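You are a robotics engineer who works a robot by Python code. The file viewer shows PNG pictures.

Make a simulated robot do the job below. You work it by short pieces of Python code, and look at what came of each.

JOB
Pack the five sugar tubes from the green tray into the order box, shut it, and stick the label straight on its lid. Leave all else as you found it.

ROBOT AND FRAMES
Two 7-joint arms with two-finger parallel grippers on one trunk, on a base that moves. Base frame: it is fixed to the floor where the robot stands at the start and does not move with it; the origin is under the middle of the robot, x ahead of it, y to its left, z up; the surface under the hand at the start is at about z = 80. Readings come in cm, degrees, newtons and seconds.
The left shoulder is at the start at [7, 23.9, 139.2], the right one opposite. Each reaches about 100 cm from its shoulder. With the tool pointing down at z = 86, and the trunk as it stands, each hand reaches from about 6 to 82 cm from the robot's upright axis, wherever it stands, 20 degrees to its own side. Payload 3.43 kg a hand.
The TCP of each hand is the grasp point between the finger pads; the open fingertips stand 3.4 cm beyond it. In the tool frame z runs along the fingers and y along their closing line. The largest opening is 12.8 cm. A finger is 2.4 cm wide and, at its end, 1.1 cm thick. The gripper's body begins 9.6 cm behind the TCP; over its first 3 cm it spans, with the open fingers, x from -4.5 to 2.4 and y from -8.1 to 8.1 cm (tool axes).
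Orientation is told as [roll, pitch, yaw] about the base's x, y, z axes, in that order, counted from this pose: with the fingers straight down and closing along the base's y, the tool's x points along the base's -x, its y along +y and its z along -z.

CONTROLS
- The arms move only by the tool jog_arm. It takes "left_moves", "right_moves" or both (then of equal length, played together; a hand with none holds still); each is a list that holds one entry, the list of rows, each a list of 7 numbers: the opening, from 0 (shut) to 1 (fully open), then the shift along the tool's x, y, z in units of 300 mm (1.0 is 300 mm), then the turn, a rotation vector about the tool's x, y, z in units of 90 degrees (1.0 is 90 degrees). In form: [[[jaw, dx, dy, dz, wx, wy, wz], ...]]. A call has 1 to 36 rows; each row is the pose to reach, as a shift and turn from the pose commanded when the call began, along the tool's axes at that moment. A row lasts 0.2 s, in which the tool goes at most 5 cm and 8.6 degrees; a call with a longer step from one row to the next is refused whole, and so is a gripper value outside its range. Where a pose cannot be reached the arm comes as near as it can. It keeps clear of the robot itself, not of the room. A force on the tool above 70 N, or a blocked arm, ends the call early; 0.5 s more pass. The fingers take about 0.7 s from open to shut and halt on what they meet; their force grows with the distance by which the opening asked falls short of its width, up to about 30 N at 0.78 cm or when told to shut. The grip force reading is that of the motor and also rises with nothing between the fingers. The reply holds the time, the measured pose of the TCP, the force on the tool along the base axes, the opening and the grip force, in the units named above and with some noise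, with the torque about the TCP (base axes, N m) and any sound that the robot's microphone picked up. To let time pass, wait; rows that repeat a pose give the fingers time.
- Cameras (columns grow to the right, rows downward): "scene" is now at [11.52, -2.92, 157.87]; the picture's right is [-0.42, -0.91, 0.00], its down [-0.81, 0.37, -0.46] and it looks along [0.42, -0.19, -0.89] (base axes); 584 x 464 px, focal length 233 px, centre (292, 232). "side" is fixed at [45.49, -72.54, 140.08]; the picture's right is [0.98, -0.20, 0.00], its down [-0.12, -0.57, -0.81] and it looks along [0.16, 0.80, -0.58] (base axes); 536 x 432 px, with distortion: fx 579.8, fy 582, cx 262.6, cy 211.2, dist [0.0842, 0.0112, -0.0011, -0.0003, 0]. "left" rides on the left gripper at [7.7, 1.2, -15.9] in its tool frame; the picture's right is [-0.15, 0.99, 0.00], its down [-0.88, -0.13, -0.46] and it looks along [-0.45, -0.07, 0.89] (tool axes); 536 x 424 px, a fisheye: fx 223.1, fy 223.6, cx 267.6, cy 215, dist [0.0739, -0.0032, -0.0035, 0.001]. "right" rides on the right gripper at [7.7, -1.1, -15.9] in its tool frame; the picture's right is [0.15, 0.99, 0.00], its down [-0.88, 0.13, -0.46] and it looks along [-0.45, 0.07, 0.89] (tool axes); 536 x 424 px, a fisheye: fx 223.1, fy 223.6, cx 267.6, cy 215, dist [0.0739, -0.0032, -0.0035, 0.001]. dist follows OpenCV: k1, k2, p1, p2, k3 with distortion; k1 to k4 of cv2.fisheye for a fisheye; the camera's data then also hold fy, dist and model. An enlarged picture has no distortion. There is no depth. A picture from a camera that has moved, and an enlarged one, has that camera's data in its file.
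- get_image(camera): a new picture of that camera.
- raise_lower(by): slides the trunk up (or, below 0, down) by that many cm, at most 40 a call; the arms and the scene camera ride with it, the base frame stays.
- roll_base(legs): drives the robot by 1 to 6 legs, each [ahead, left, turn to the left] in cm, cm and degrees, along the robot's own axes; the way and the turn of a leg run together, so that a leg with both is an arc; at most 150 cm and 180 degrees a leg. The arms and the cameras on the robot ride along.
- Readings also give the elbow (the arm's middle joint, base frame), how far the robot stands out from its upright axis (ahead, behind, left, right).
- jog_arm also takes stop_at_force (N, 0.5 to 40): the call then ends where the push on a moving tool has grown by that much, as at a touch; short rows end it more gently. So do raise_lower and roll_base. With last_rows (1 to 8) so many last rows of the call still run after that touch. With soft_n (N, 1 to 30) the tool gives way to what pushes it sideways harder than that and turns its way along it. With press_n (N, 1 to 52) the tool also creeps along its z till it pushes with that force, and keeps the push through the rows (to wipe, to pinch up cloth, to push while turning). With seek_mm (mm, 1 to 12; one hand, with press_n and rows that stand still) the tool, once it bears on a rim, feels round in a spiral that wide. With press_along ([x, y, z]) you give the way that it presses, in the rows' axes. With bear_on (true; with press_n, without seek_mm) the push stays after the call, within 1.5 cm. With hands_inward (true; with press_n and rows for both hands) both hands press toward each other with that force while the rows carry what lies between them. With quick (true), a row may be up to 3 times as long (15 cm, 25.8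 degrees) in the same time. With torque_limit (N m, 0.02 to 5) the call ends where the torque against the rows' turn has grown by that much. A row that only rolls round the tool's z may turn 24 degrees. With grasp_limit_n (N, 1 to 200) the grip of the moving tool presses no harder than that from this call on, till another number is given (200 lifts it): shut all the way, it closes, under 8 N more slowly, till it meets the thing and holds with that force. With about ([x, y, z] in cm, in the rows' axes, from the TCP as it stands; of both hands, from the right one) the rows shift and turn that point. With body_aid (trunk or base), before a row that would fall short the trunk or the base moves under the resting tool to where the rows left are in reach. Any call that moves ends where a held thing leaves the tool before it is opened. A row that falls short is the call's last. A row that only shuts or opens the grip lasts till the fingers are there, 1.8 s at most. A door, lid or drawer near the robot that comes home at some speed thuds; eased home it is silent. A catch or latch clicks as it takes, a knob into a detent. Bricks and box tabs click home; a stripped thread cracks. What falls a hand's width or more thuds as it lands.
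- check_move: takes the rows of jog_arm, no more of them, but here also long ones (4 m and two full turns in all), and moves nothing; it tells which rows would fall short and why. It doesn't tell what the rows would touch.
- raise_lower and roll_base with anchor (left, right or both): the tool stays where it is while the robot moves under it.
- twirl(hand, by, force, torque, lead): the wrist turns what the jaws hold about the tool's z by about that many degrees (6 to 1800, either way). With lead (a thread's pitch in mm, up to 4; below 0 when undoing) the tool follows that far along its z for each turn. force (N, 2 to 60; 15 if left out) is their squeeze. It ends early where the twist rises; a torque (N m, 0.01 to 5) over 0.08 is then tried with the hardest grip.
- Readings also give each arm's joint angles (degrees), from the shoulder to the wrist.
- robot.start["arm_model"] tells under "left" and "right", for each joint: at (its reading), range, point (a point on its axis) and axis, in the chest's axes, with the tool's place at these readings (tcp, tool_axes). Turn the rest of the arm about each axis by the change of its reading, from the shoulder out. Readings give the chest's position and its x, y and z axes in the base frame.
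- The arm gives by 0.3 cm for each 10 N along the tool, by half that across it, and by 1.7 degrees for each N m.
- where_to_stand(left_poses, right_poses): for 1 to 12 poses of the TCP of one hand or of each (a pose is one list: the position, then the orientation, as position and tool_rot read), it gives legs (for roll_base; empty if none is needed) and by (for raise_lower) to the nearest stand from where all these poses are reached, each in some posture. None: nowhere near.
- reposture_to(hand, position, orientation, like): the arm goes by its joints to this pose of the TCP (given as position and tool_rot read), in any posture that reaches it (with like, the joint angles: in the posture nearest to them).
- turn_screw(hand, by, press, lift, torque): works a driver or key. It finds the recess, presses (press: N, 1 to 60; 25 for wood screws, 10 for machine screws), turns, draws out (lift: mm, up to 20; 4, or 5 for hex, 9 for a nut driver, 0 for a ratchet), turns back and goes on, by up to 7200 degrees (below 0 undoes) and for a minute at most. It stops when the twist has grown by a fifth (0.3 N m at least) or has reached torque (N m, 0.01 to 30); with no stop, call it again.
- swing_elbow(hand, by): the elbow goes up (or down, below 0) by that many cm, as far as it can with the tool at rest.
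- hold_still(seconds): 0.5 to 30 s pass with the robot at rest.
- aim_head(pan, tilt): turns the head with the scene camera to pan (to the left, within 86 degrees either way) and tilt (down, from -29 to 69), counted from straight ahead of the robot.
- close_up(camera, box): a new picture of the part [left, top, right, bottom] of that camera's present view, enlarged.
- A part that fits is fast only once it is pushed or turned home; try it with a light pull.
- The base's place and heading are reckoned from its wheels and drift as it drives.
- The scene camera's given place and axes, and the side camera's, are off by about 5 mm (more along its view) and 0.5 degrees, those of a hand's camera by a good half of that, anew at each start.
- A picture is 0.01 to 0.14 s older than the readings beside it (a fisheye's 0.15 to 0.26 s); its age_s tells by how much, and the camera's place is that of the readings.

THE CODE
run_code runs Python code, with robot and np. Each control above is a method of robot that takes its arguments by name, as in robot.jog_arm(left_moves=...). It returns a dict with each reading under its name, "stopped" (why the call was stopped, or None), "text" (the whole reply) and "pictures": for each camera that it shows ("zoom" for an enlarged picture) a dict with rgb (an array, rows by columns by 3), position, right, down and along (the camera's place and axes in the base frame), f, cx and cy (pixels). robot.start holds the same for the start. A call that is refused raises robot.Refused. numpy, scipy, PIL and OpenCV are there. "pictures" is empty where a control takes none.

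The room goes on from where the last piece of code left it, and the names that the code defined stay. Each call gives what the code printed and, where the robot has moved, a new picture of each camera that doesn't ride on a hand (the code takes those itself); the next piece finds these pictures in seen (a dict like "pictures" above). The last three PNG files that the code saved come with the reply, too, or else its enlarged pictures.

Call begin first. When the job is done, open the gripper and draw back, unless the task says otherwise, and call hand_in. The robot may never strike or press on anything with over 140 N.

Request:
begin()

```text
The code runs in /workdir/runs/start0.
clock: 0.0
left_position: [67.01, 16.13, 98.81]
left_tool_rot: [0.0, 0.0, 0.0]
left_wrist_force: [0.4, -0.5, 0.0]
left_ft_torque: [0.01, -0.01, 0.01]
left_gripper_width: 12.82
left_grasp_force: 0.1
left_joint angles: [44.0, 11.4, -29.9, 82.2, 31.2, -115.4, 30.4]
left_elbow: [38.54, 30.45, 110.63]
right_position: [41.78, -31.36, 101.26]
right_tool_rot: [0.1, 0.1, 0.0]
right_wrist_force: [-0.9, 0.7, -0.4]
right_ft_torque: [0.02, -0.02, -0.02]
right_gripper_width: 12.79
right_grasp_force: 0.0
right_joint angles: [30.4, 56.1, -42.2, 132.4, -116.3, 104.1, -120.4]
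right_elbow: [21.8, -58.05, 118.11]
trunk travel left (down, up): [-87.2, 6.8]
robot x, y, heading: [-0.23, 0.19, 0.2]
stands out: [72.7, 29.9, 38.6, 66.7]
chest position: [0.53, -0.08, 139.2]
chest axes: [[1.0, 0.0, -0.0036], [0.0, 1.0, 0.001], [0.0036, -0.001, 1.0]]
head pan, tilt: [-24.9, 62.4]
at 0 s; pictures: scene, side
```

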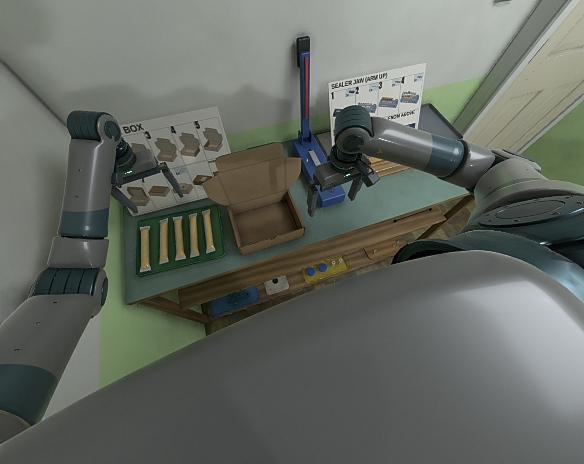

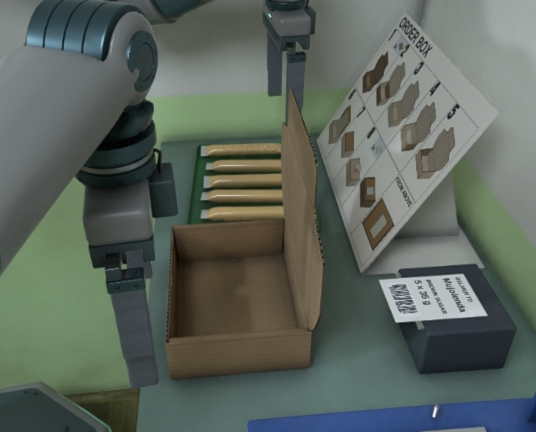

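```python
from PIL import Image
import numpy as np, cv2
print(robot.start.keys())
print({k:v for k,v in robot.start.items() if k not in ('pictures','text')})
def save(p,name,scale=1):
    im=Image.fromarray(p['rgb'] if isinstance(p,dict) else p)
    if scale!=1: im=im.resize((int(im.width*scale),int(im.height*scale)),Image.LANCZOS)
    im.save(name)
r=robot.close_up(camera='side',box=[310,0,510,280]); print(r['text']); save(r['pictures']['zoom'],'a.png')
r=robot.close_up(camera='scene',box=[105,95,255,225]); save(r['pictures']['zoom'],'b.png')
r=robot.close_up(camera='scene',box=[115,130,325,290]); save(r['pictures']['zoom'],'c.png')
print({k:v for k,v in r['pictures']['zoom'].items() if k!='rgb'})
```

```text
dict_keys(['stopped', 'text', 'clock', 'left_position', 'left_tool_rot', 'left_wrist_force', 'left_ft_torque', 'left_gripper_width', 'left_grasp_force', 'left_joint angles', 'left_elbow', 'right_position', 'right_tool_rot', 'right_wrist_force', 'right_ft_torque', 'right_gripper_width', 'right_grasp_force', 'right_joint angles', 'right_elbow', 'trunk travel left (down, up)', 'robot x, y, heading', 'stands out', 'chest position', 'chest axes', 'head pan, tilt', 'pictures', 'arm_model'])
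{'stopped': None, 'clock': 0.0, 'left_position': [67.01, 16.13, 98.81], 'left_tool_rot': [0.0, 0.0, 0.0], 'left_wrist_force': [0.4, -0.5, 0.0], 'left_ft_torque': [0.01, -0.01, 0.01], 'left_gripper_width': 12.82, 'left_grasp_force': 0.1, 'left_joint angles': [44.0, 11.4, -29.9, 82.2, 31.2, -115.4, 30.4], 'left_elbow': [38.54, 30.45, 110.63], 'right_position': [41.78, -31.36, 101.26], 'right_tool_rot': [0.1, 0.1, 0.0], 'right_wrist_force': [-0.9, 0.7, -0.4], 'right_ft_torque': [0.02, -0.02, -0.02], 'right_gripper_width': 12.79, 'right_grasp_force': 0.0, 'right_joint angles': [30.4, 56.1, -42.2, 132.4, -116.3, 104.1, -120.4], 'right_elbow': [21.8, -58.05, 118.11], 'trunk travel left (down, up)': [-87.2, 6.8], 'robot x, y, heading': [-0.23, 0.19, 0.2], 'stands out': [72.7, 29.9, 38.6, 66.7], 'chest position': [0.53, -0.08, 139.2], 'chest axes': [[1.0, 0.0, -0.0036], [0.0, 1.0, 0.001], [0.0036, -0.001, 1.0]], 'head pan, tilt': [-24.9, 62.4], 'arm_model': {'left': {'at': [43.97, 11.36, -29.88, 82.19, 31.23, -115.39, 30.39], 'range': [[-66.0, 170.0], [-23.0, 147.0], [-147.0, 147.0], [2.0, 144.0], [-164.0, 164.0], [-115.0, 115.0], [-172.0, 172.0]], 'point': [[6.49, 16.47, 0.04], [6.49, 24.09, 0.03], [15.27, 26.61, -9.0], [38.02, 30.91, -28.35], [48.28, 26.84, -26.19], [66.06, 16.38, -16.26], [66.09, 16.38, -21.76]], 'axis': [[0.0, -1.0, 0.001], [0.7172, 0.0007, 0.6969], [-0.6833, -0.1963, 0.7033], [-0.2383, -0.8505, -0.4689], [-0.7766, 0.4567, -0.4339], [-0.5061, -0.8625, -0.0021], [-0.0059, 0.001, 1.0]], 'slides': [False, False, False, False, False, False, False], 'tcp': [66.2, 16.36, -39.86], 'tool_axes': [[-1.0, 0.0003, -0.0059], [0.0003, 1.0, -0.001], [0.0059, -0.001, -1.0]]}, 'right': {'at': [30.41, 56.12, -42.23, 132.36, -116.27, 104.13, -120.43], 'range': [[-66.0, 170.0],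 [-23.0, 147.0], [-147.0, 147.0], [2.0, 144.0], [-164.0, 164.0], [-115.0, 115.0], [-172.0, 172.0]], 'point': [[6.49, -16.18, 0.08], [6.49, -23.8, 0.08], [10.14, -34.47, -6.07], [21.66, -58.17, -20.77], [29.65, -50.34, -19.5], [40.85, -31.19, -13.86], [40.89, -31.2, -19.36]], 'axis': [[0.0, -1.0, 0.001], [-0.8606, -0.0005, -0.5093], [0.2839, -0.8308, -0.4788], [0.2653, -0.4118, 0.8718], [0.4896, 0.8365, 0.2461], [-0.8623, 0.5064, -0.006], [0.0063, -0.0012, -1.0]], 'slides': [False, False, False, False, False, False, False], 'tcp': [41.0, -31.22, -37.46], 'tool_axes': [[-1.0, -0.0001, -0.0063], [-0.0001, 1.0, -0.0012], [0.0063, -0.0012, -1.0]]}}}
1.57 times; it has an f, cx and cy of its own
{'position': array([ 11.52,  -2.92, 157.87]), 'right': array([-4.207e-01, -9.072e-01,  6.000e-04]), 'down': array([-0.8056,  0.3733, -0.4601]), 'along': array([ 0.4172, -0.194 , -0.8879]), 'f': 647.3, 'cx': 492.2, 'cy': 293.2, 'age_s': 0.032}
at 0 s; pictures: a.png, b.png, c.png
```

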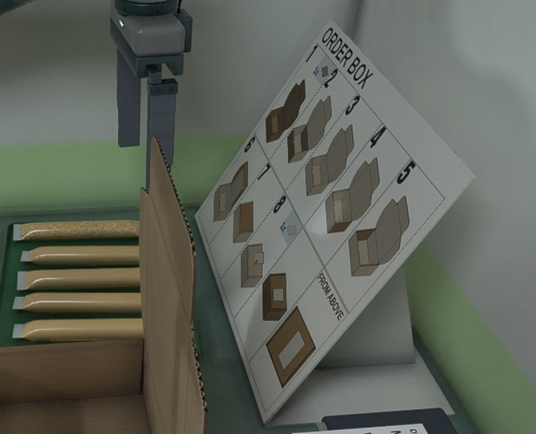

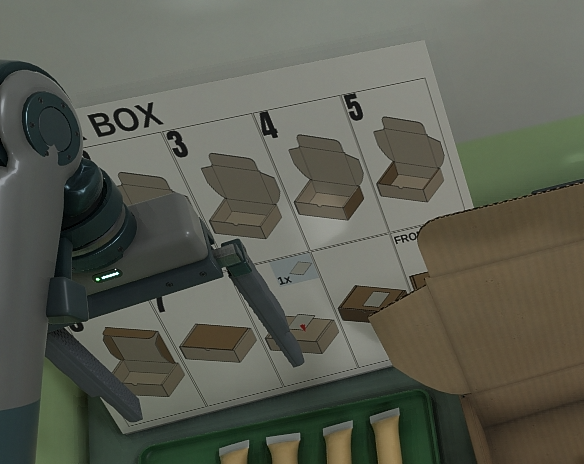

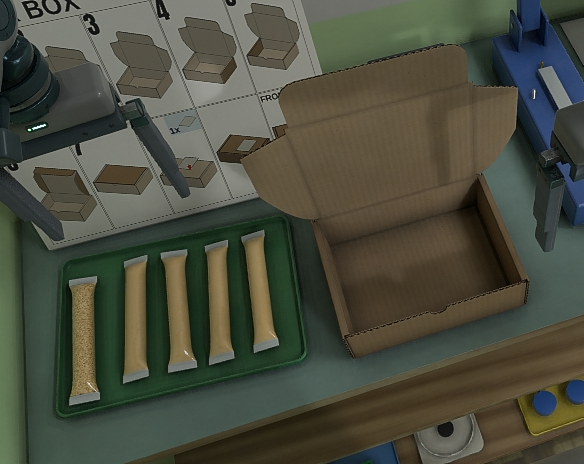

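```python
r=robot.get_image(camera='left'); print(r['text']); L0=r['pictures']['left']; save(L0,'a.png',1.8)
print({k:v for k,v in L0.items() if k!='rgb'})
r=robot.get_image(camera='right'); R0=r['pictures']['right']; save(R0,'b.png',1.8)
print({k:v for k,v in R0.items() if k!='rgb'})
r=robot.close_up(camera='side',box=[360,240,536,390]); save(r['pictures']['zoom'],'c.png',1.5)
S0=robot.start['pictures']['side']; C0=robot.start['pictures']['scene']
print({k:v for k,v in S0.items() if k!='rgb'})
print({k:v for k,v in C0.items() if k!='rgb'})
```

```text
taken
{'position': array([ 59.32,  17.24, 114.8 ]), 'right': array([ 1.469e-01,  9.892e-01, -5.000e-04]), 'down': array([ 0.8811, -0.1306,  0.4543]), 'along': array([ 0.4493, -0.0672, -0.8908]), 'f': 223.1, 'cx': 267.6, 'cy': 215.0, 'fy': 223.6, 'dist': array([ 0.0739, -0.0032, -0.0035,  0.001 ]), 'model': 'fisheye', 'age_s': 0.16}
{'position': array([ 34.04, -32.56, 117.15]), 'right': array([-0.1455,  0.9894,  0.0021]), 'down': array([0.8808, 0.1285, 0.4557]), 'along': array([ 0.4506,  0.0682, -0.8901]), 'f': 223.1, 'cx': 267.6, 'cy': 215.0, 'fy': 223.6, 'dist': array([ 0.0739, -0.0032, -0.0035,  0.001 ]), 'model': 'fisheye', 'age_s': 0.257}
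{'position': array([ 45.49, -72.54, 140.08]), 'right': array([ 0.9798, -0.1999,  0.    ]), 'down': array([-0.1161, -0.569 , -0.8141]), 'along': array([ 0.1628,  0.7977, -0.5807]), 'f': 579.8, 'cx': 262.6, 'cy': 211.2, 'fy': 582.0, 'dist': array([ 0.0842,  0.0112, -0.0011, -0.0003,  0.    ]), 'model': 'radial', 'age_s': 0.062}
{'position': array([ 11.52,  -2.92, 157.87]), 'right': array([-4.207e-01, -9.072e-01,  6.000e-04]), 'down': array([-0.8056,  0.3733, -0.4601]), 'along': array([ 0.4172, -0.194 , -0.8879]), 'f': 232.8, 'cx': 292.0, 'cy': 232.0, 'age_s': 0.032}
at 0 s; pictures: a.png, b.png, c.png
```

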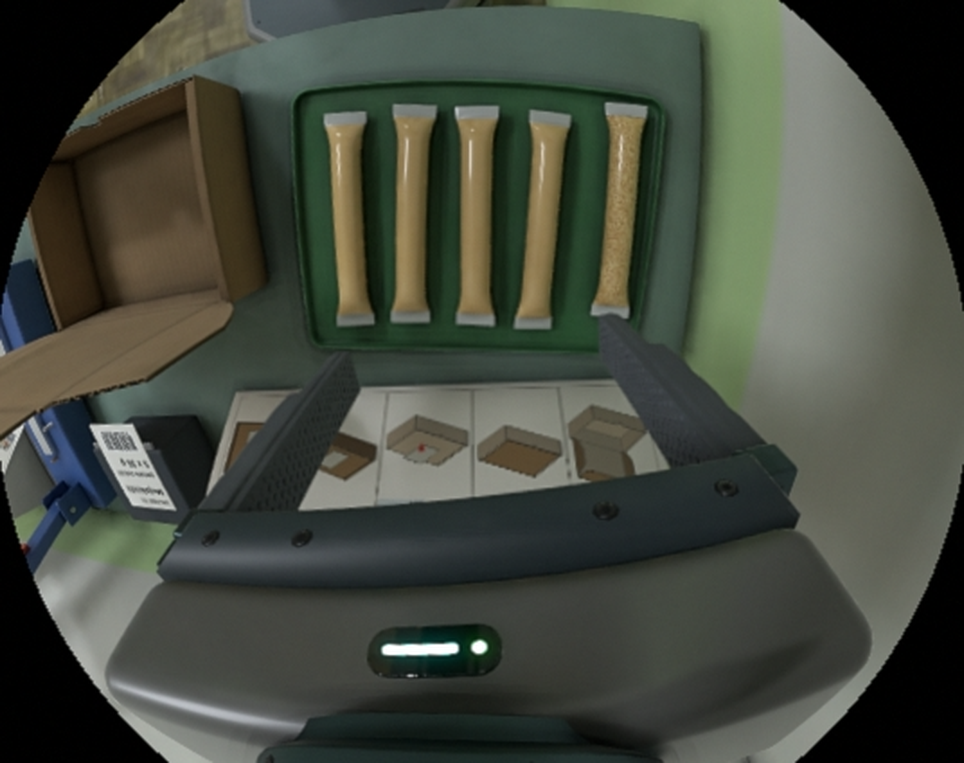

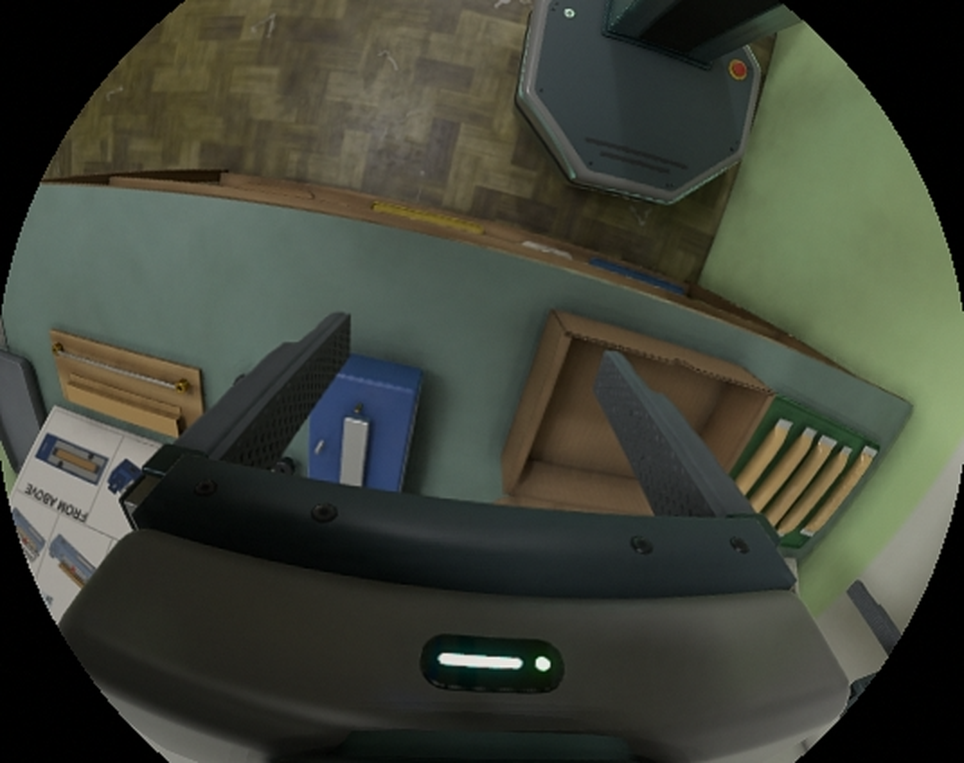

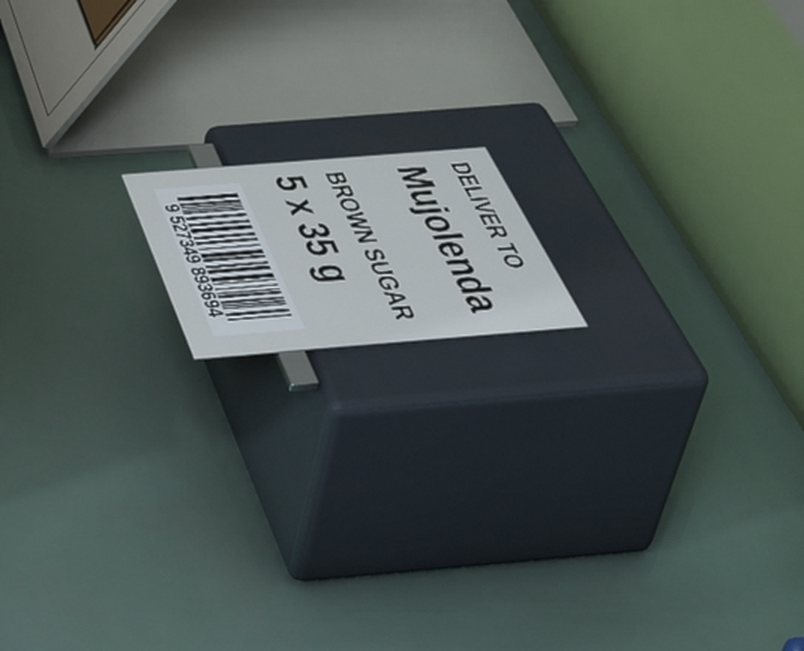

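```python
from scipy.spatial.transform import Rotation as Rot
def ray(p,u,v):
    f=p['f']; fy=p.get('fy',f); m=p.get('model')
    K=np.array([[f,0,p['cx']],[0,fy,p['cy']],[0,0,1.]])
    pt=np.array([[[u,v]]],float)
    if m=='fisheye':
        x=(u-p['cx'])/f; y=(v-p['cy'])/fy; td=np.hypot(x,y); k=p['dist']; th=td
        for _ in range(20):
            g=th*(1+k[0]*th**2+k[1]*th**4+k[2]*th**6+k[3]*th**8)-td
            dg=1+3*k[0]*th**2+5*k[1]*th**4+7*k[2]*th**6+9*k[3]*th**8
            th-=g/dg
        s=np.sin(th)/max(td,1e-9); d=np.array([x*s,y*s,np.cos(th)])
    elif m=='radial':
        x,y=cv2.undistortPoints(pt,K,np.array(p['dist']))[0,0]; d=np.array([x,y,1])
    else:
        d=np.array([(u-p['cx'])/f,(v-p['cy'])/fy,1])
    w=d[0]*np.array(p['right'])+d[1]*np.array(p['down'])+d[2]*np.array(p['along'])
    return np.array(p['position'],float), w/np.linalg.norm(w)
def proj(p,P):
    d=np.array(P,float)-p['position']; c=np.array([d@p['right'],d@p['down'],d@p['along']])
    f=p['f']; fy=p.get('fy',f); m=p.get('model')
    if m=='fisheye':
        r=np.hypot(c[0],c[1]); th=np.arctan2(r,c[2]); k=p['dist']
        td=th*(1+k[0]*th**2+k[1]*th**4+k[2]*th**6+k[3]*th**8)
        x,y=c[0]/max(r,1e-9)*td,c[1]/max(r,1e-9)*td
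    else:
        x,y=c[0]/c[2],c[1]/c[2]
        if m=='radial':
            k1,k2,p1,p2,k3=p['dist']; r2=x*x+y*y; s=1+k1*r2+k2*r2*r2+k3*r2**3
            x,y=x*s+2*p1*x*y+p2*(r2+2*x*x), y*s+p1*(r2+2*y*y)+2*p2*x*y
    return np.array([p['cx']+f*x,p['cy']+fy*y])
def atz(p,u,v,z):
    o,d=ray(p,u,v); return o+d*(z-o[2])/d[2]
def tri(*obs):
    A=np.zeros((3,3)); b=np.zeros(3); rs=[]
    for p,u,v in obs:
        o,d=ray(p,u,v); M=np.eye(3)-np.outer(d,d); A+=M; b+=M@o; rs.append((o,M))
    X=np.linalg.solve(A,b)
    return X.round(2), [round(float(np.linalg.norm(M@(X-o))),2) for o,M in rs]
def zoom(cam,box,name=None,scale=1):
    z=robot.close_up(camera=cam,box=list(box))['pictures']['zoom']
    if name: save(z,name,scale)
    return z
Z1=zoom('side',[150,80,350,390],'a.png',2)
Z2=zoom('scene',[195,130,315,265],'b.png',2)
Z3=zoom('side',[320,90,460,260],'c.png',2)
for z in (Z1,Z2,Z3): print(z['rgb'].shape)
```

```text
(434, 536, 3)
(464, 584, 3)
(434, 536, 3)
at 0 s; pictures: a.png, b.png, c.png
```

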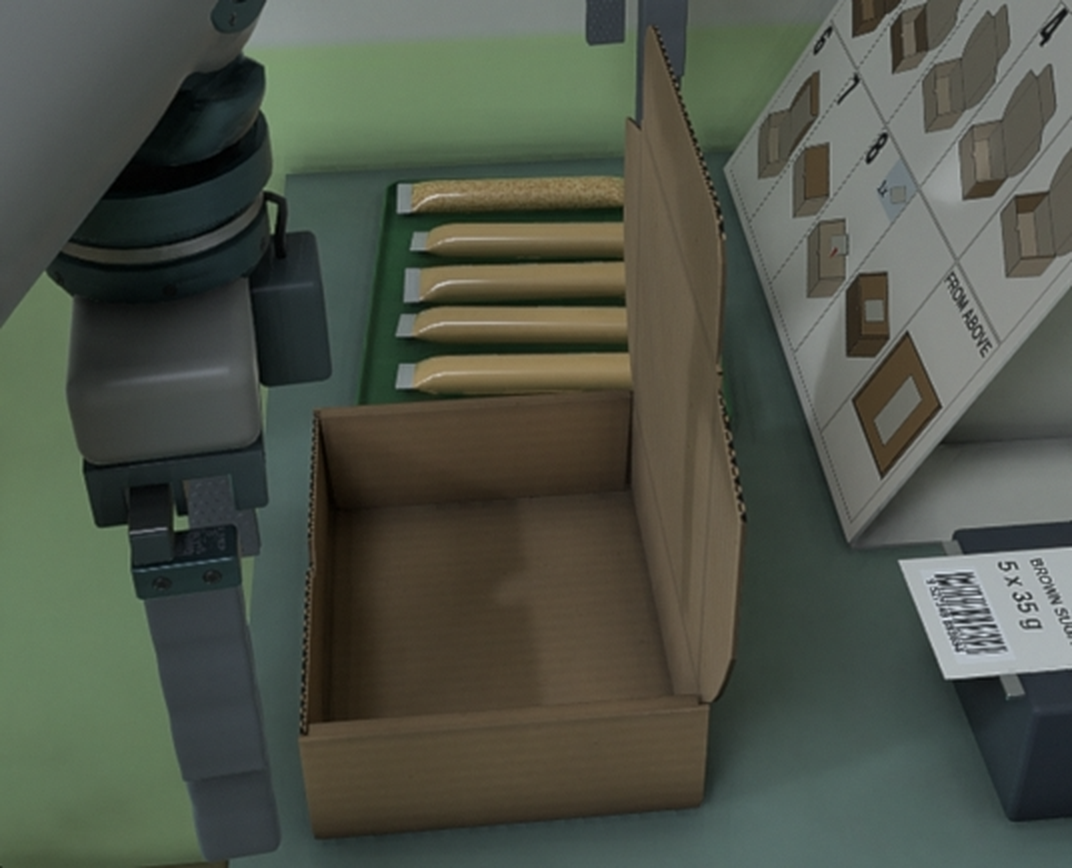

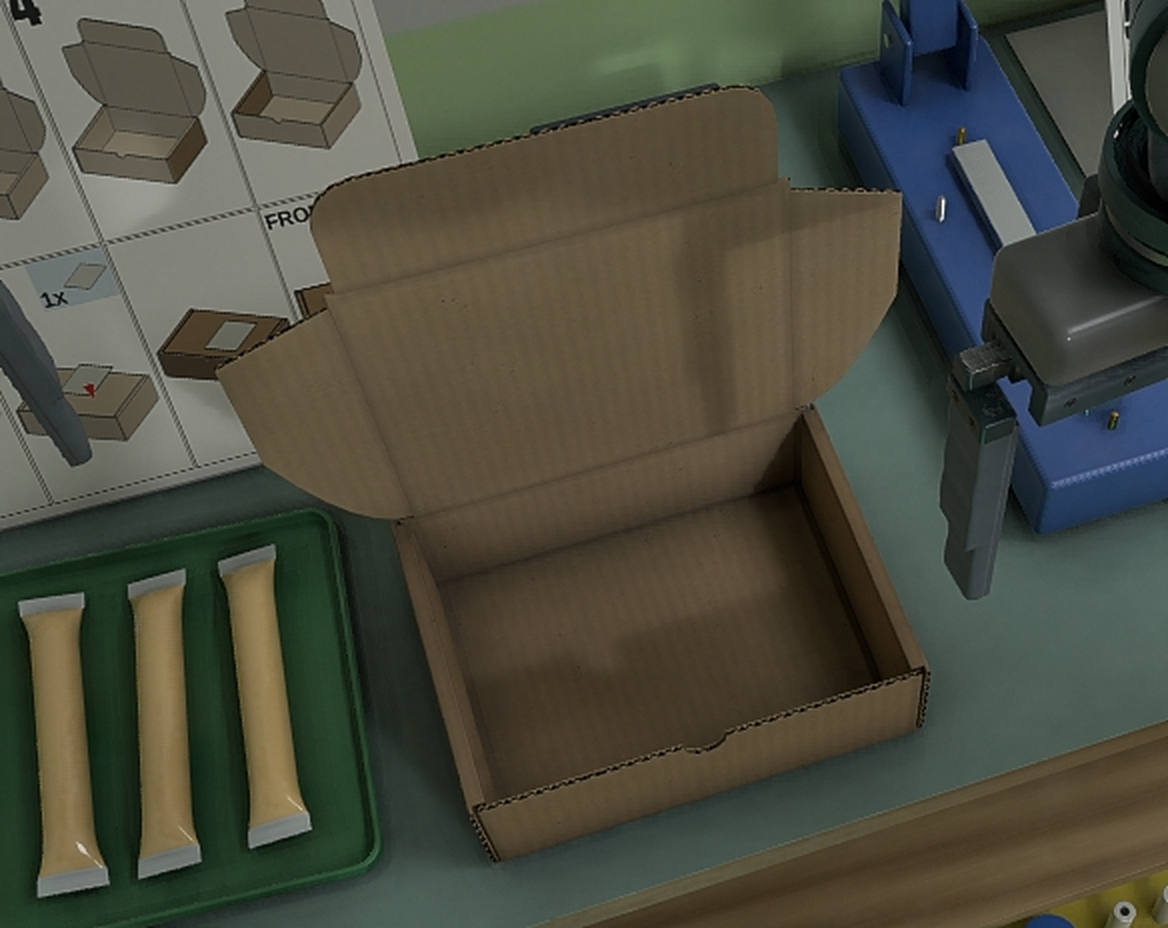

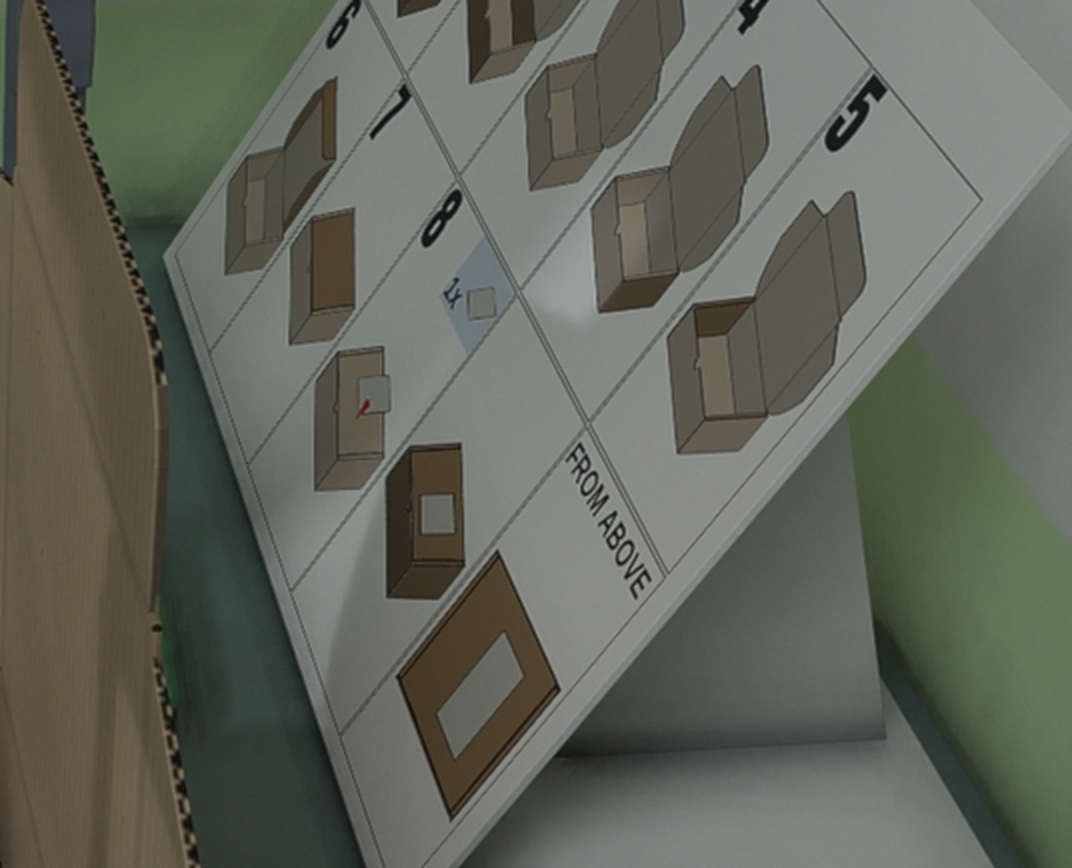

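```python
def T2(a,b): return tri((Z1,a[0]/2,a[1]/2),(Z2,b[0]/2,b[1]/2))
print('FR top',T2((302,735),(928,668)))
print('FR bot',T2((315,837),(921,727)))
print('FL top',T2((315,411),(472,808)))
print('BL top',T2((632,392),(393,522)))
print('BR top',T2((710,703),(812,405)))
print('L wing tip',T2((627,120),(217,368)))
print('L wing tip?',T2((652,27),(217,368)))
print('R wing tip',T2((745,518),(901,192)))
print('R crease',T2((720,372),(788,180)))
print('tube1 near end',T2((397,377),(280,838)))
print('tube2 near end',T2((398,326),(170,870)))
print('tube3 near end',T2((404,286),(73,890)))
for n,(a,b) in enumerate([((346,113),(356,326)),((415,104),(411,322)),((477,107),(476,324)),((550,112),(533,329)),((626,103),(610,317))]):
    A=atz(L0,a[0]/1.8,a[1]/1.8,81.3);B=atz(L0,b[0]/1.8,b[1]/1.8,81.3)
    print(n,A.round(2),B.round(2),np.linalg.norm(A-B).round(2))
```

```text
FR top (array([ 44.18, -23.4 ,  87.04]), [0.42, 0.42])
FR bot (array([ 44.17, -23.39,  80.36]), [0.47, 0.47])
FL top (array([46.52, -0.1 , 86.83]), [0.52, 0.52])
BL top (array([63.83, -1.66, 86.81]), [0.62, 0.62])
BR top (array([ 61.72, -24.92,  86.87]), [0.43, 0.43])
L wing tip (array([ 64.21,   2.69, 101.26]), [0.58, 0.58])
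L wing tip? (array([ 63.96,   2.81, 104.66]), [1.6, 1.6])
R wing tip (array([ 61.02, -29.43, 101.41]), [0.42, 0.42])
R crease (array([ 61.52, -23.87, 103.97]), [0.45, 0.45])
tube1 near end (array([51.75,  9.62, 81.48]), [0.51, 0.51])
tube2 near end (array([52.43, 15.19, 81.46]), [0.49, 0.49])
tube3 near end (array([53.39, 19.89, 81.46]), [0.52, 0.52])
0 [50.82  7.71 81.3 ] [68.51  4.48 81.3 ] 17.98
1 [51.39 13.22 81.3 ] [68.99  9.52 81.3 ] 17.98
2 [52.48 17.88 81.3 ] [70.06 15.13 81.3 ] 17.79
3 [53.54 23.4  81.3 ] [71.22 20.02 81.3 ] 18.0
4 [53.17 29.6  81.3 ] [71.   27.01 81.3 ] 18.02
at 0 s; pictures: none, as the robot has not moved
```

```python
np.set_printoptions(precision=2,suppress=True)
RREF=np.diag([-1.,1,-1])
def RM(rpy): return Rot.from_euler('xyz',rpy,degrees=True).as_matrix()@RREF
def RPY(R): return Rot.from_matrix(R@RREF.T).as_euler('xyz',degrees=True)
def Rax(ax,deg):
    ax=np.array(ax,float); return Rot.from_rotvec(ax/np.linalg.norm(ax)*np.radians(deg)).as_matrix()
st=dict(robot.start)
jaw={'left':1.0,'right':1.0}
cmd={h:(np.array(st[h+'_position']),RM(st[h+'_tool_rot'])) for h in jaw}
def upd(r):
    for k,v in r.items():
        if k!='pictures': st[k]=v
    return r
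def meas(h): return np.array(st[h+'_position'],float),RM(st[h+'_tool_rot'])
def sync(h=None):
    for k in ([h] if h else jaw): cmd[k]=meas(k)
def show(h=None):
    for k in ([h] if h else jaw):
        print(k,'p',st[k+'_position'],'r',st[k+'_tool_rot'],'F',st[k+'_wrist_force'],'w',st[k+'_gripper_width'],'g',st[k+'_grasp_force'],'q',st[k+'_joint angles'])
def extra(r):
    ks=set(robot.start.keys())
    out=[l for l in r['text'].split('\n') if l.split(':')[0] not in ks]
    if out or r['stopped']: print('  >>',r['stopped'],'|',' / '.join(out))
def interp(p0,R0,p1,R1,n):
    rv=Rot.from_matrix(R1@R0.T).as_rotvec()
    return [(p0+(p1-p0)*t,Rot.from_rotvec(rv*t).as_matrix()@R0) for t in np.arange(1,n+1)/n]
def nsteps(p0,R0,p1,R1,step,astep):
    a=np.degrees(np.linalg.norm(Rot.from_matrix(R1@R0.T).as_rotvec()))
    return max(1,int(np.ceil(max(np.linalg.norm(p1-p0)/step,a/astep)-1e-6)))
def row(base,p,R,j):
    p0,R0=base
    return [float(j)]+[float(x) for x in R0.T@(p-p0)/30]+[float(x) for x in Rot.from_matrix(R0.T@R).as_rotvec()/(np.pi/2)]
def play(paths,**kw):
    # paths: {hand:[(p,R,jaw),...]}
    n=max(len(v) for v in paths.values())
    paths={h:v+[v[-1]]*(n-len(v)) for h,v in paths.items()}
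    i=0
    while i<n:
        m=min(36,n-i)
        # keep the turn of one call under 170 degrees
        for h,v in paths.items():
            for k in range(m):
                if np.linalg.norm(row(cmd[h],*v[i+k])[4:])>1.85: m=k; break
        a={h+'_moves':[[row(cmd[h],*x) for x in v[i:i+m]]] for h,v in paths.items()}
        r=upd(robot.jog_arm(**a,**kw)); extra(r)
        for h,v in paths.items():
            cmd[h]=(v[i+m-1][0],v[i+m-1][1]); jaw[h]=v[i+m-1][2]
        if r['stopped'] or kw.get('press_n') or kw.get('soft_n'):
            for h in paths: sync(h)
            if r['stopped']: return r
        i+=m
    for h in paths:
        e=np.linalg.norm(meas(h)[0]-cmd[h][0])
        if e>0.4: print('  !! off',h,(meas(h)[0]-cmd[h][0]))
    return r
def asR(R): 
    R=np.array(R,float); return R if R.ndim==2 else RM(R)
def path(h,wps,step=3.5,astep=7.5,j=None):
    p0,R0=cmd[h]; out=[]; j=jaw[h] if j is None else j
    for w in wps:
        p1=p0 if w[0] is None else np.array(w[0],float); R1=R0 if len(w)<2 or w[1] is None else asR(w[1])
        if len(w)>2 and w[2] is not None: j=w[2]
        out+=[(p,R,j) for p,R in interp(p0,R0,p1,R1,nsteps(p0,R0,p1,R1,step,astep))]
        p0,R0=p1,R1
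    return out
def go(h,p=None,R=None,j=None,step=3.5,astep=7.5,hold=0,**kw):
    pa=path(h,[(p,R)],step,astep,j); pa+= [pa[-1]]*hold
    return play({h:pa},**kw)
def grip(h,j,n=1,**kw):
    return play({h:[(cmd[h][0],cmd[h][1],j)]*n},**kw)
def chk(h,wps):
    pa=path(h,wps,1e3,80)
    r=robot.check_move(**{h+'_moves':[[row(cmd[h],*x) for x in pa]]}); print(r['text'])
def img(cam,name=None,scale=1.8):
    p=robot.get_image(camera=cam)['pictures'][cam]
    if name: save(p,name,scale)
    return p
chk('left',[([55,22,104],[0,0,0])])
r=go('left',[54,24,103],[0,0,0]); show(); print(r['text'])
Zc=zoom('scene',[110,100,240,220],'a.png',2)
```

```text
every row is in reach
  >> stopped in row 3 (left hand): the arm was blocked (forearm on something outside); the commanded pose is now the measured one | left joints allow a turn about the tool's z of: [220.0, -130.0] / the left forearm leant on something, up to 54 N / stops so far: 1 / stopped in row 3 (left hand): the arm was blocked (forearm on something outside); the commanded pose is now the measured one
left p [65.51, 16.35, 99.34] r [0.1, 0.0, 0.0] F [0.7, -0.2, 0.4] w 12.82 g 0.1 q [44.0, 14.3, -32.8, 85.8, 35.8, -115.5, 34.1]
right p [41.78, -31.41, 101.23] r [0.1, 0.1, 0.0] F [-0.1, -0.1, -0.7] w 12.79 g 0.1 q [30.6, 55.8, -42.3, 132.2, -116.2, 104.4, -120.3]
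clock: 0.9
left_position: [65.51, 16.35, 99.34]
left_tool_rot: [0.1, 0.0, 0.0]
left_wrist_force: [0.7, -0.2, 0.4]
left_ft_torque: [0.0, 0.02, -0.04]
left_gripper_width: 12.82
left_grasp_force: 0.1
left_joint angles: [44.0, 14.3, -32.8, 85.8, 35.8, -115.5, 34.1]
left_elbow: [37.69, 32.99, 110.95]
right_position: [41.78, -31.41, 101.23]
right_tool_rot: [0.1, 0.1, 0.0]
right_wrist_force: [-0.1, -0.1, -0.7]
right_ft_torque: [0.02, -0.02, -0.01]
right_gripper_width: 12.79
right_grasp_force: 0.1
right_joint angles: [30.6, 55.8, -42.3, 132.2, -116.2, 104.4, -120.3]
right_elbow: [22.36, -58.2, 117.93]
left joints allow a turn about the tool's z of: [220.0, -130.0]
the left forearm leant on something, up to 54 N
trunk travel left (down, up): [-87.1, 6.9]
robot x, y, heading: [-0.24, 0.19, 0.2]
stands out: [71.3, 29.9, 40.6, 66.8]
chest position: [0.32, -0.4, 139.04]
chest axes: [[1.0, 0.0002, -0.0028], [-0.0002, 1.0, 0.0029], [0.0028, -0.0029, 1.0]]
head pan, tilt: [-24.9, 62.4]
stops so far: 1
stopped in row 3 (left hand): the arm was blocked (forearm on something outside); the commanded pose is now the measured one
at 1 s; pictures: scene, side, a.png
```

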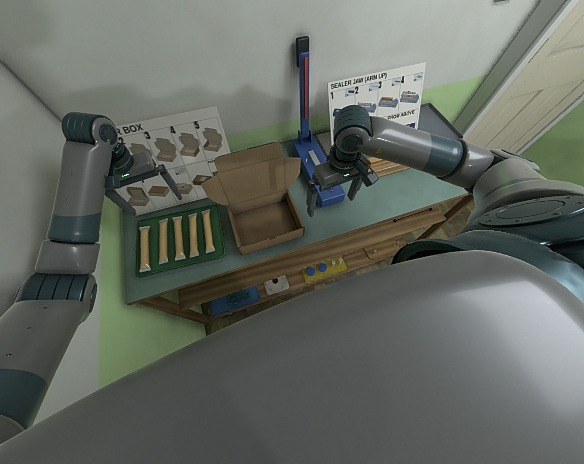

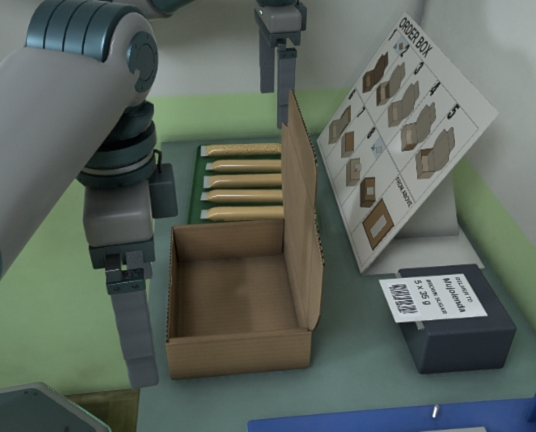

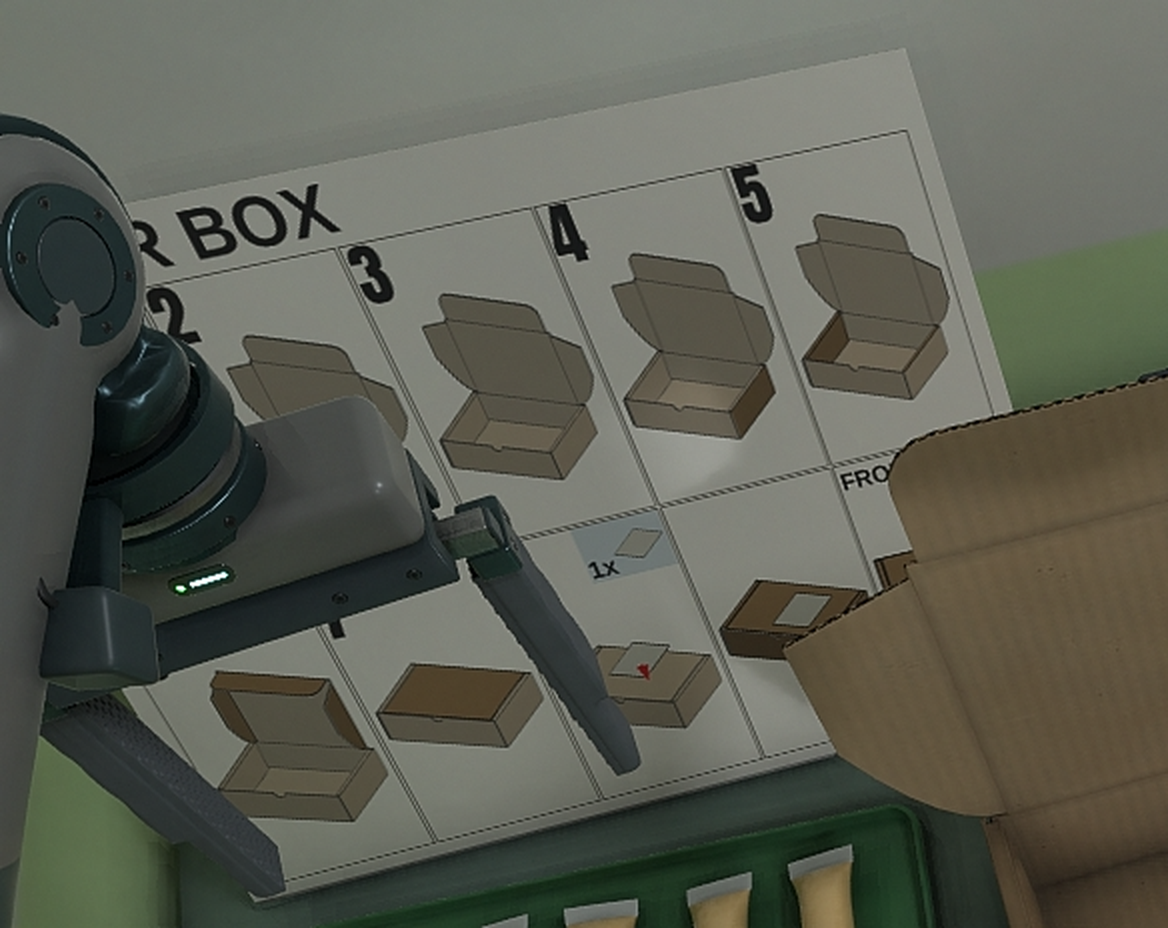

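```python
print('wall foot',atz(R0,700/1.8,283/1.8,0),atz(R0,740/1.8,170/1.8,0),atz(R0,773/1.8,40/1.8,0))
print('table left edge',atz(L0,700/1.8,25/1.8,80),atz(L0,685/1.8,375/1.8,80))
print('table front',atz(C0,126,303,80),atz(C0,300,250,80),atz(C0,470,193,80))
print('table front R',atz(R0,912/1.8,402/1.8,80),atz(R0,500/1.8,245/1.8,80),atz(R0,50/1.8,185/1.8,80))
print('sealer base',atz(C0,321,207,80),atz(C0,346,200,80),atz(C0,295,148,80))
print('card bottom',atz(Zc,255/2,903/2,80),atz(Zc,835/2,755/2,80),atz(S0,361,274,80))
print('card top right',tri((Zc,905/2,48/2),(S0,498,113)))
print('label corners')
Zl=zoom('side',[360,240,536,390])
for (u,v) in [(122,175),(193,359),(588,326),(486,147)]:
    print(atz(Zl,u/1.5,v/1.5,86))
print('disp',atz(Zl,296/1.5,579/1.5,80),atz(Zl,650/1.5,549/1.5,80))
print(tri((Zl,122/1.5,175/1.5),(L0,131/1.8,424/1.8)),tri((Zl,193/1.5,359/1.5),(L0,90/1.8,424/1.8)),tri((Zl,588/1.5,326/1.5),(L0,131/1.8,505/1.8)),tri((Zl,486/1.5,147/1.5),(L0,177/1.8,512/1.8)))
print(robot.check_move(left_moves=[[row(cmd['left'],np.array([65,10,110.]),RM([0,0,0]),1)]]))
```

```text
wall foot [46.85 39.44  0.  ] [ 9.39 42.93  0.  ] [-35.29  46.23   0.  ]
table left edge [45.81 37.81 80.  ] [78.57 35.46 80.  ]
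table front [47.21 39.98 80.  ] [ 40.23 -19.47  80.  ] [ 33.67 -94.23  80.  ]
table front R [45.7  37.55 80.  ] [ 38.34 -30.17  80.  ] [ 33.45 -84.92  80.  ]
sealer base [ 53.44 -35.16  80.  ] [ 52.16 -45.96  80.  ] [ 87.3  -39.64  80.  ]
card bottom [80.33 33.59 80.  ] [76.89  4.58 80.  ] [73.91 -9.37 80.  ]
card top right (array([ 89.14, -11.16, 106.93]), [0.61, 0.61])
label corners
[ 73.06 -17.31  86.  ]
[ 72.25 -25.17  86.  ]
[ 84.09 -26.24  86.  ]
[ 84.88 -18.38  86.  ]
disp [ 74.83 -28.77  80.  ] [ 85.57 -29.84  80.  ]
(array([ 71.72, -19.81,  88.4 ]), [0.11, 0.11]) (array([ 71.05, -27.14,  88.22]), [0.09, 0.09]) (array([ 82.2 , -28.4 ,  88.44]), [0.12, 0.12]) (array([ 83.15, -20.76,  88.37]), [0.01, 0.01])
{'stopped': None, 'text': 'every row is in reach', 'every row is in reach': '', 'pictures': {}}
at 1 s; pictures: scene, side, 015_zoom.png
```

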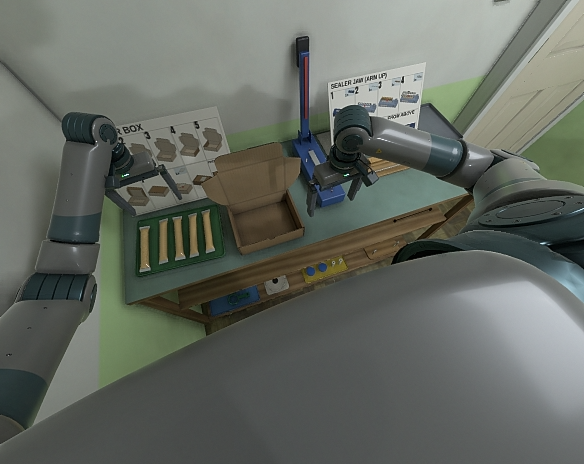

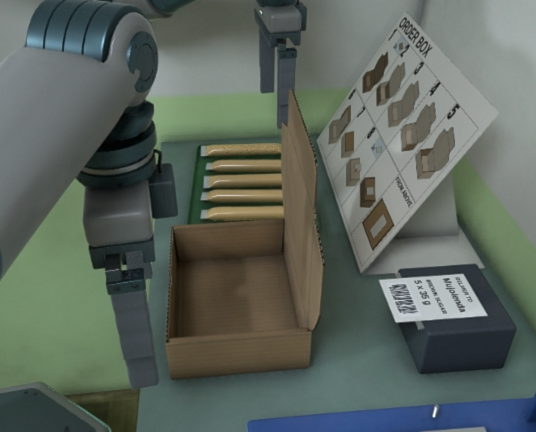

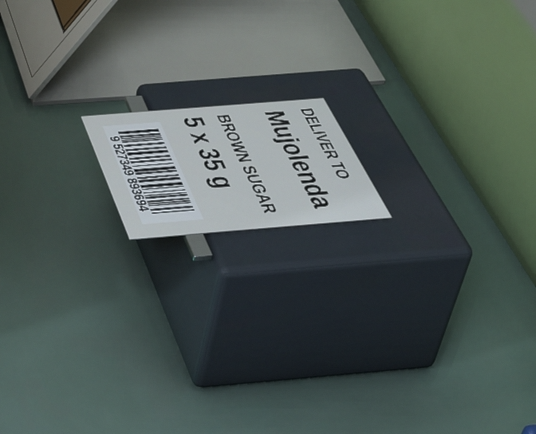

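```python
upd(robot.aim_head(pan=-80,tilt=35)); A=img('scene','a.png',1.5)
upd(robot.aim_head(pan=-40,tilt=35)); B=img('scene','b.png',1.5)
upd(robot.aim_head(pan=0,tilt=55))
print(st['stands out'])
```

```text
[71.3, 29.9, 40.7, 66.8]
at 6 s; pictures: scene, side, a.png, b.png
```

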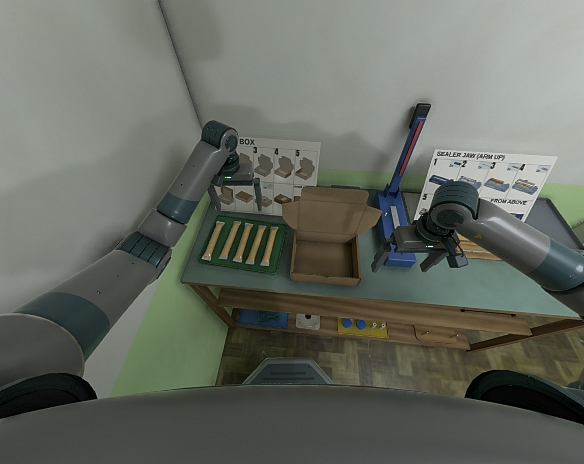

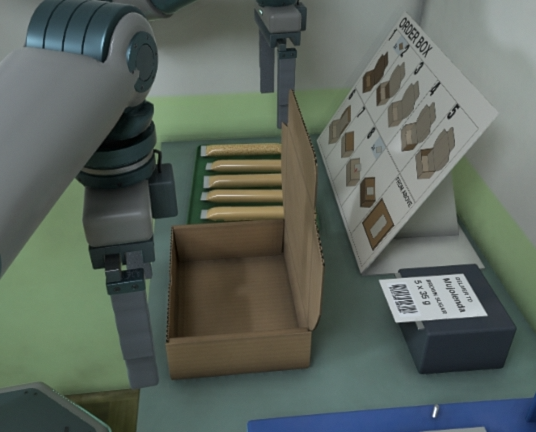

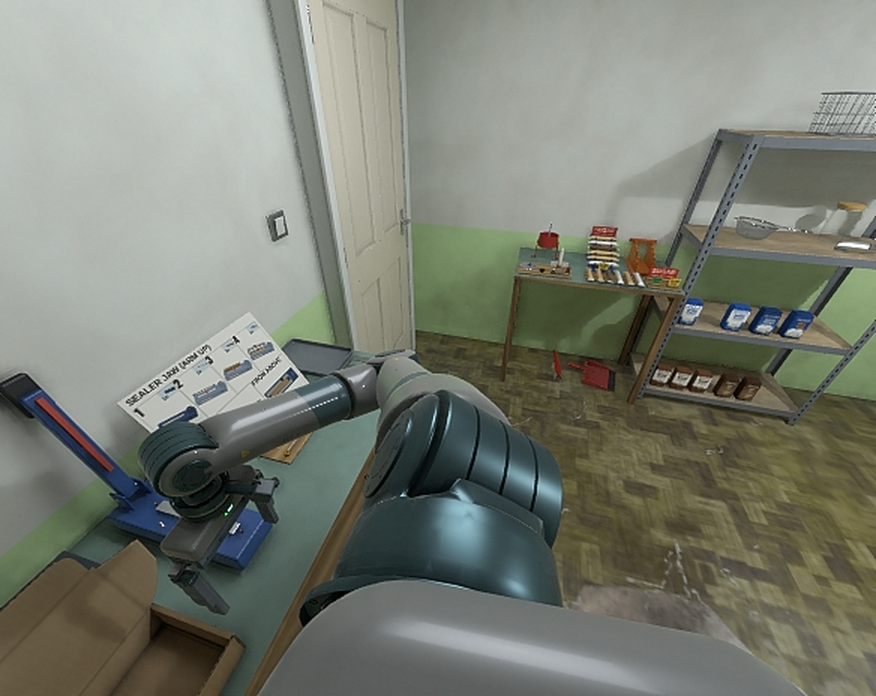

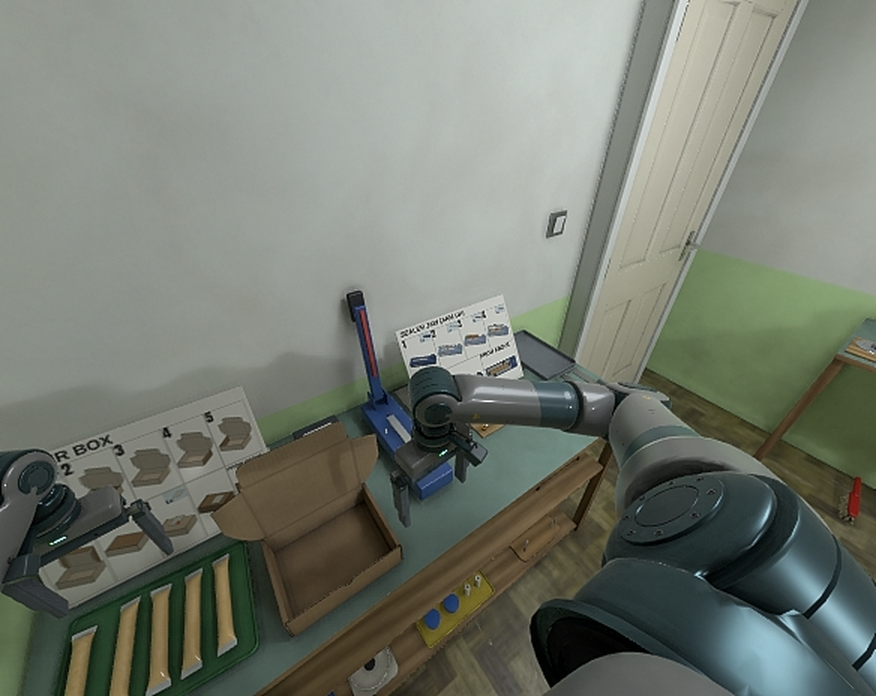

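```python
Cb=seen['scene']
r=upd(robot.roll_base(legs=[[-11,-3,0]])); extra(r); show(); print(st['robot x, y, heading'])
if not r['stopped']:
    r=upd(robot.roll_base(legs=[[0,-25,0]])); extra(r); show(); print(st['robot x, y, heading'], st['left_elbow'])
sync()
L1=img('left','a.png')
```

```text
>> None | the left forearm leant on something, up to 10 N / stops so far: 1
left p [54.74, 13.62, 99.21] r [0.0, 0.1, 0.0] F [-0.6, 0.9, -1.4] w 12.82 g 0.1 q [44.0, 14.2, -32.9, 85.9, 35.7, -115.7, 34.2]
right p [31.04, -34.27, 101.22] r [0.1, 0.2, 0.0] F [-1.2, -0.5, -0.1] w 12.79 g 0.1 q [30.5, 56.1, -42.2, 132.2, -116.1, 104.1, -120.5]
[-11.09, -2.6, -0.1]
  >> None | stops so far: 1
left p [54.76, -11.58, 99.41] r [-0.1, -0.1, -0.3] F [-0.7, -0.1, 0.5] w 12.82 g 0.0 q [44.0, 14.2, -32.9, 86.0, 35.7, -115.7, 34.3]
right p [30.82, -59.31, 101.2] r [0.2, 0.1, -0.1] F [0.6, -0.3, -0.6] w 12.79 g 0.1 q [30.5, 56.1, -42.2, 132.3, -116.1, 104.1, -120.5]
[-10.99, -27.88, -0.2] [27.38, 4.85, 110.94]
at 10 s; pictures: scene, side, a.png
```

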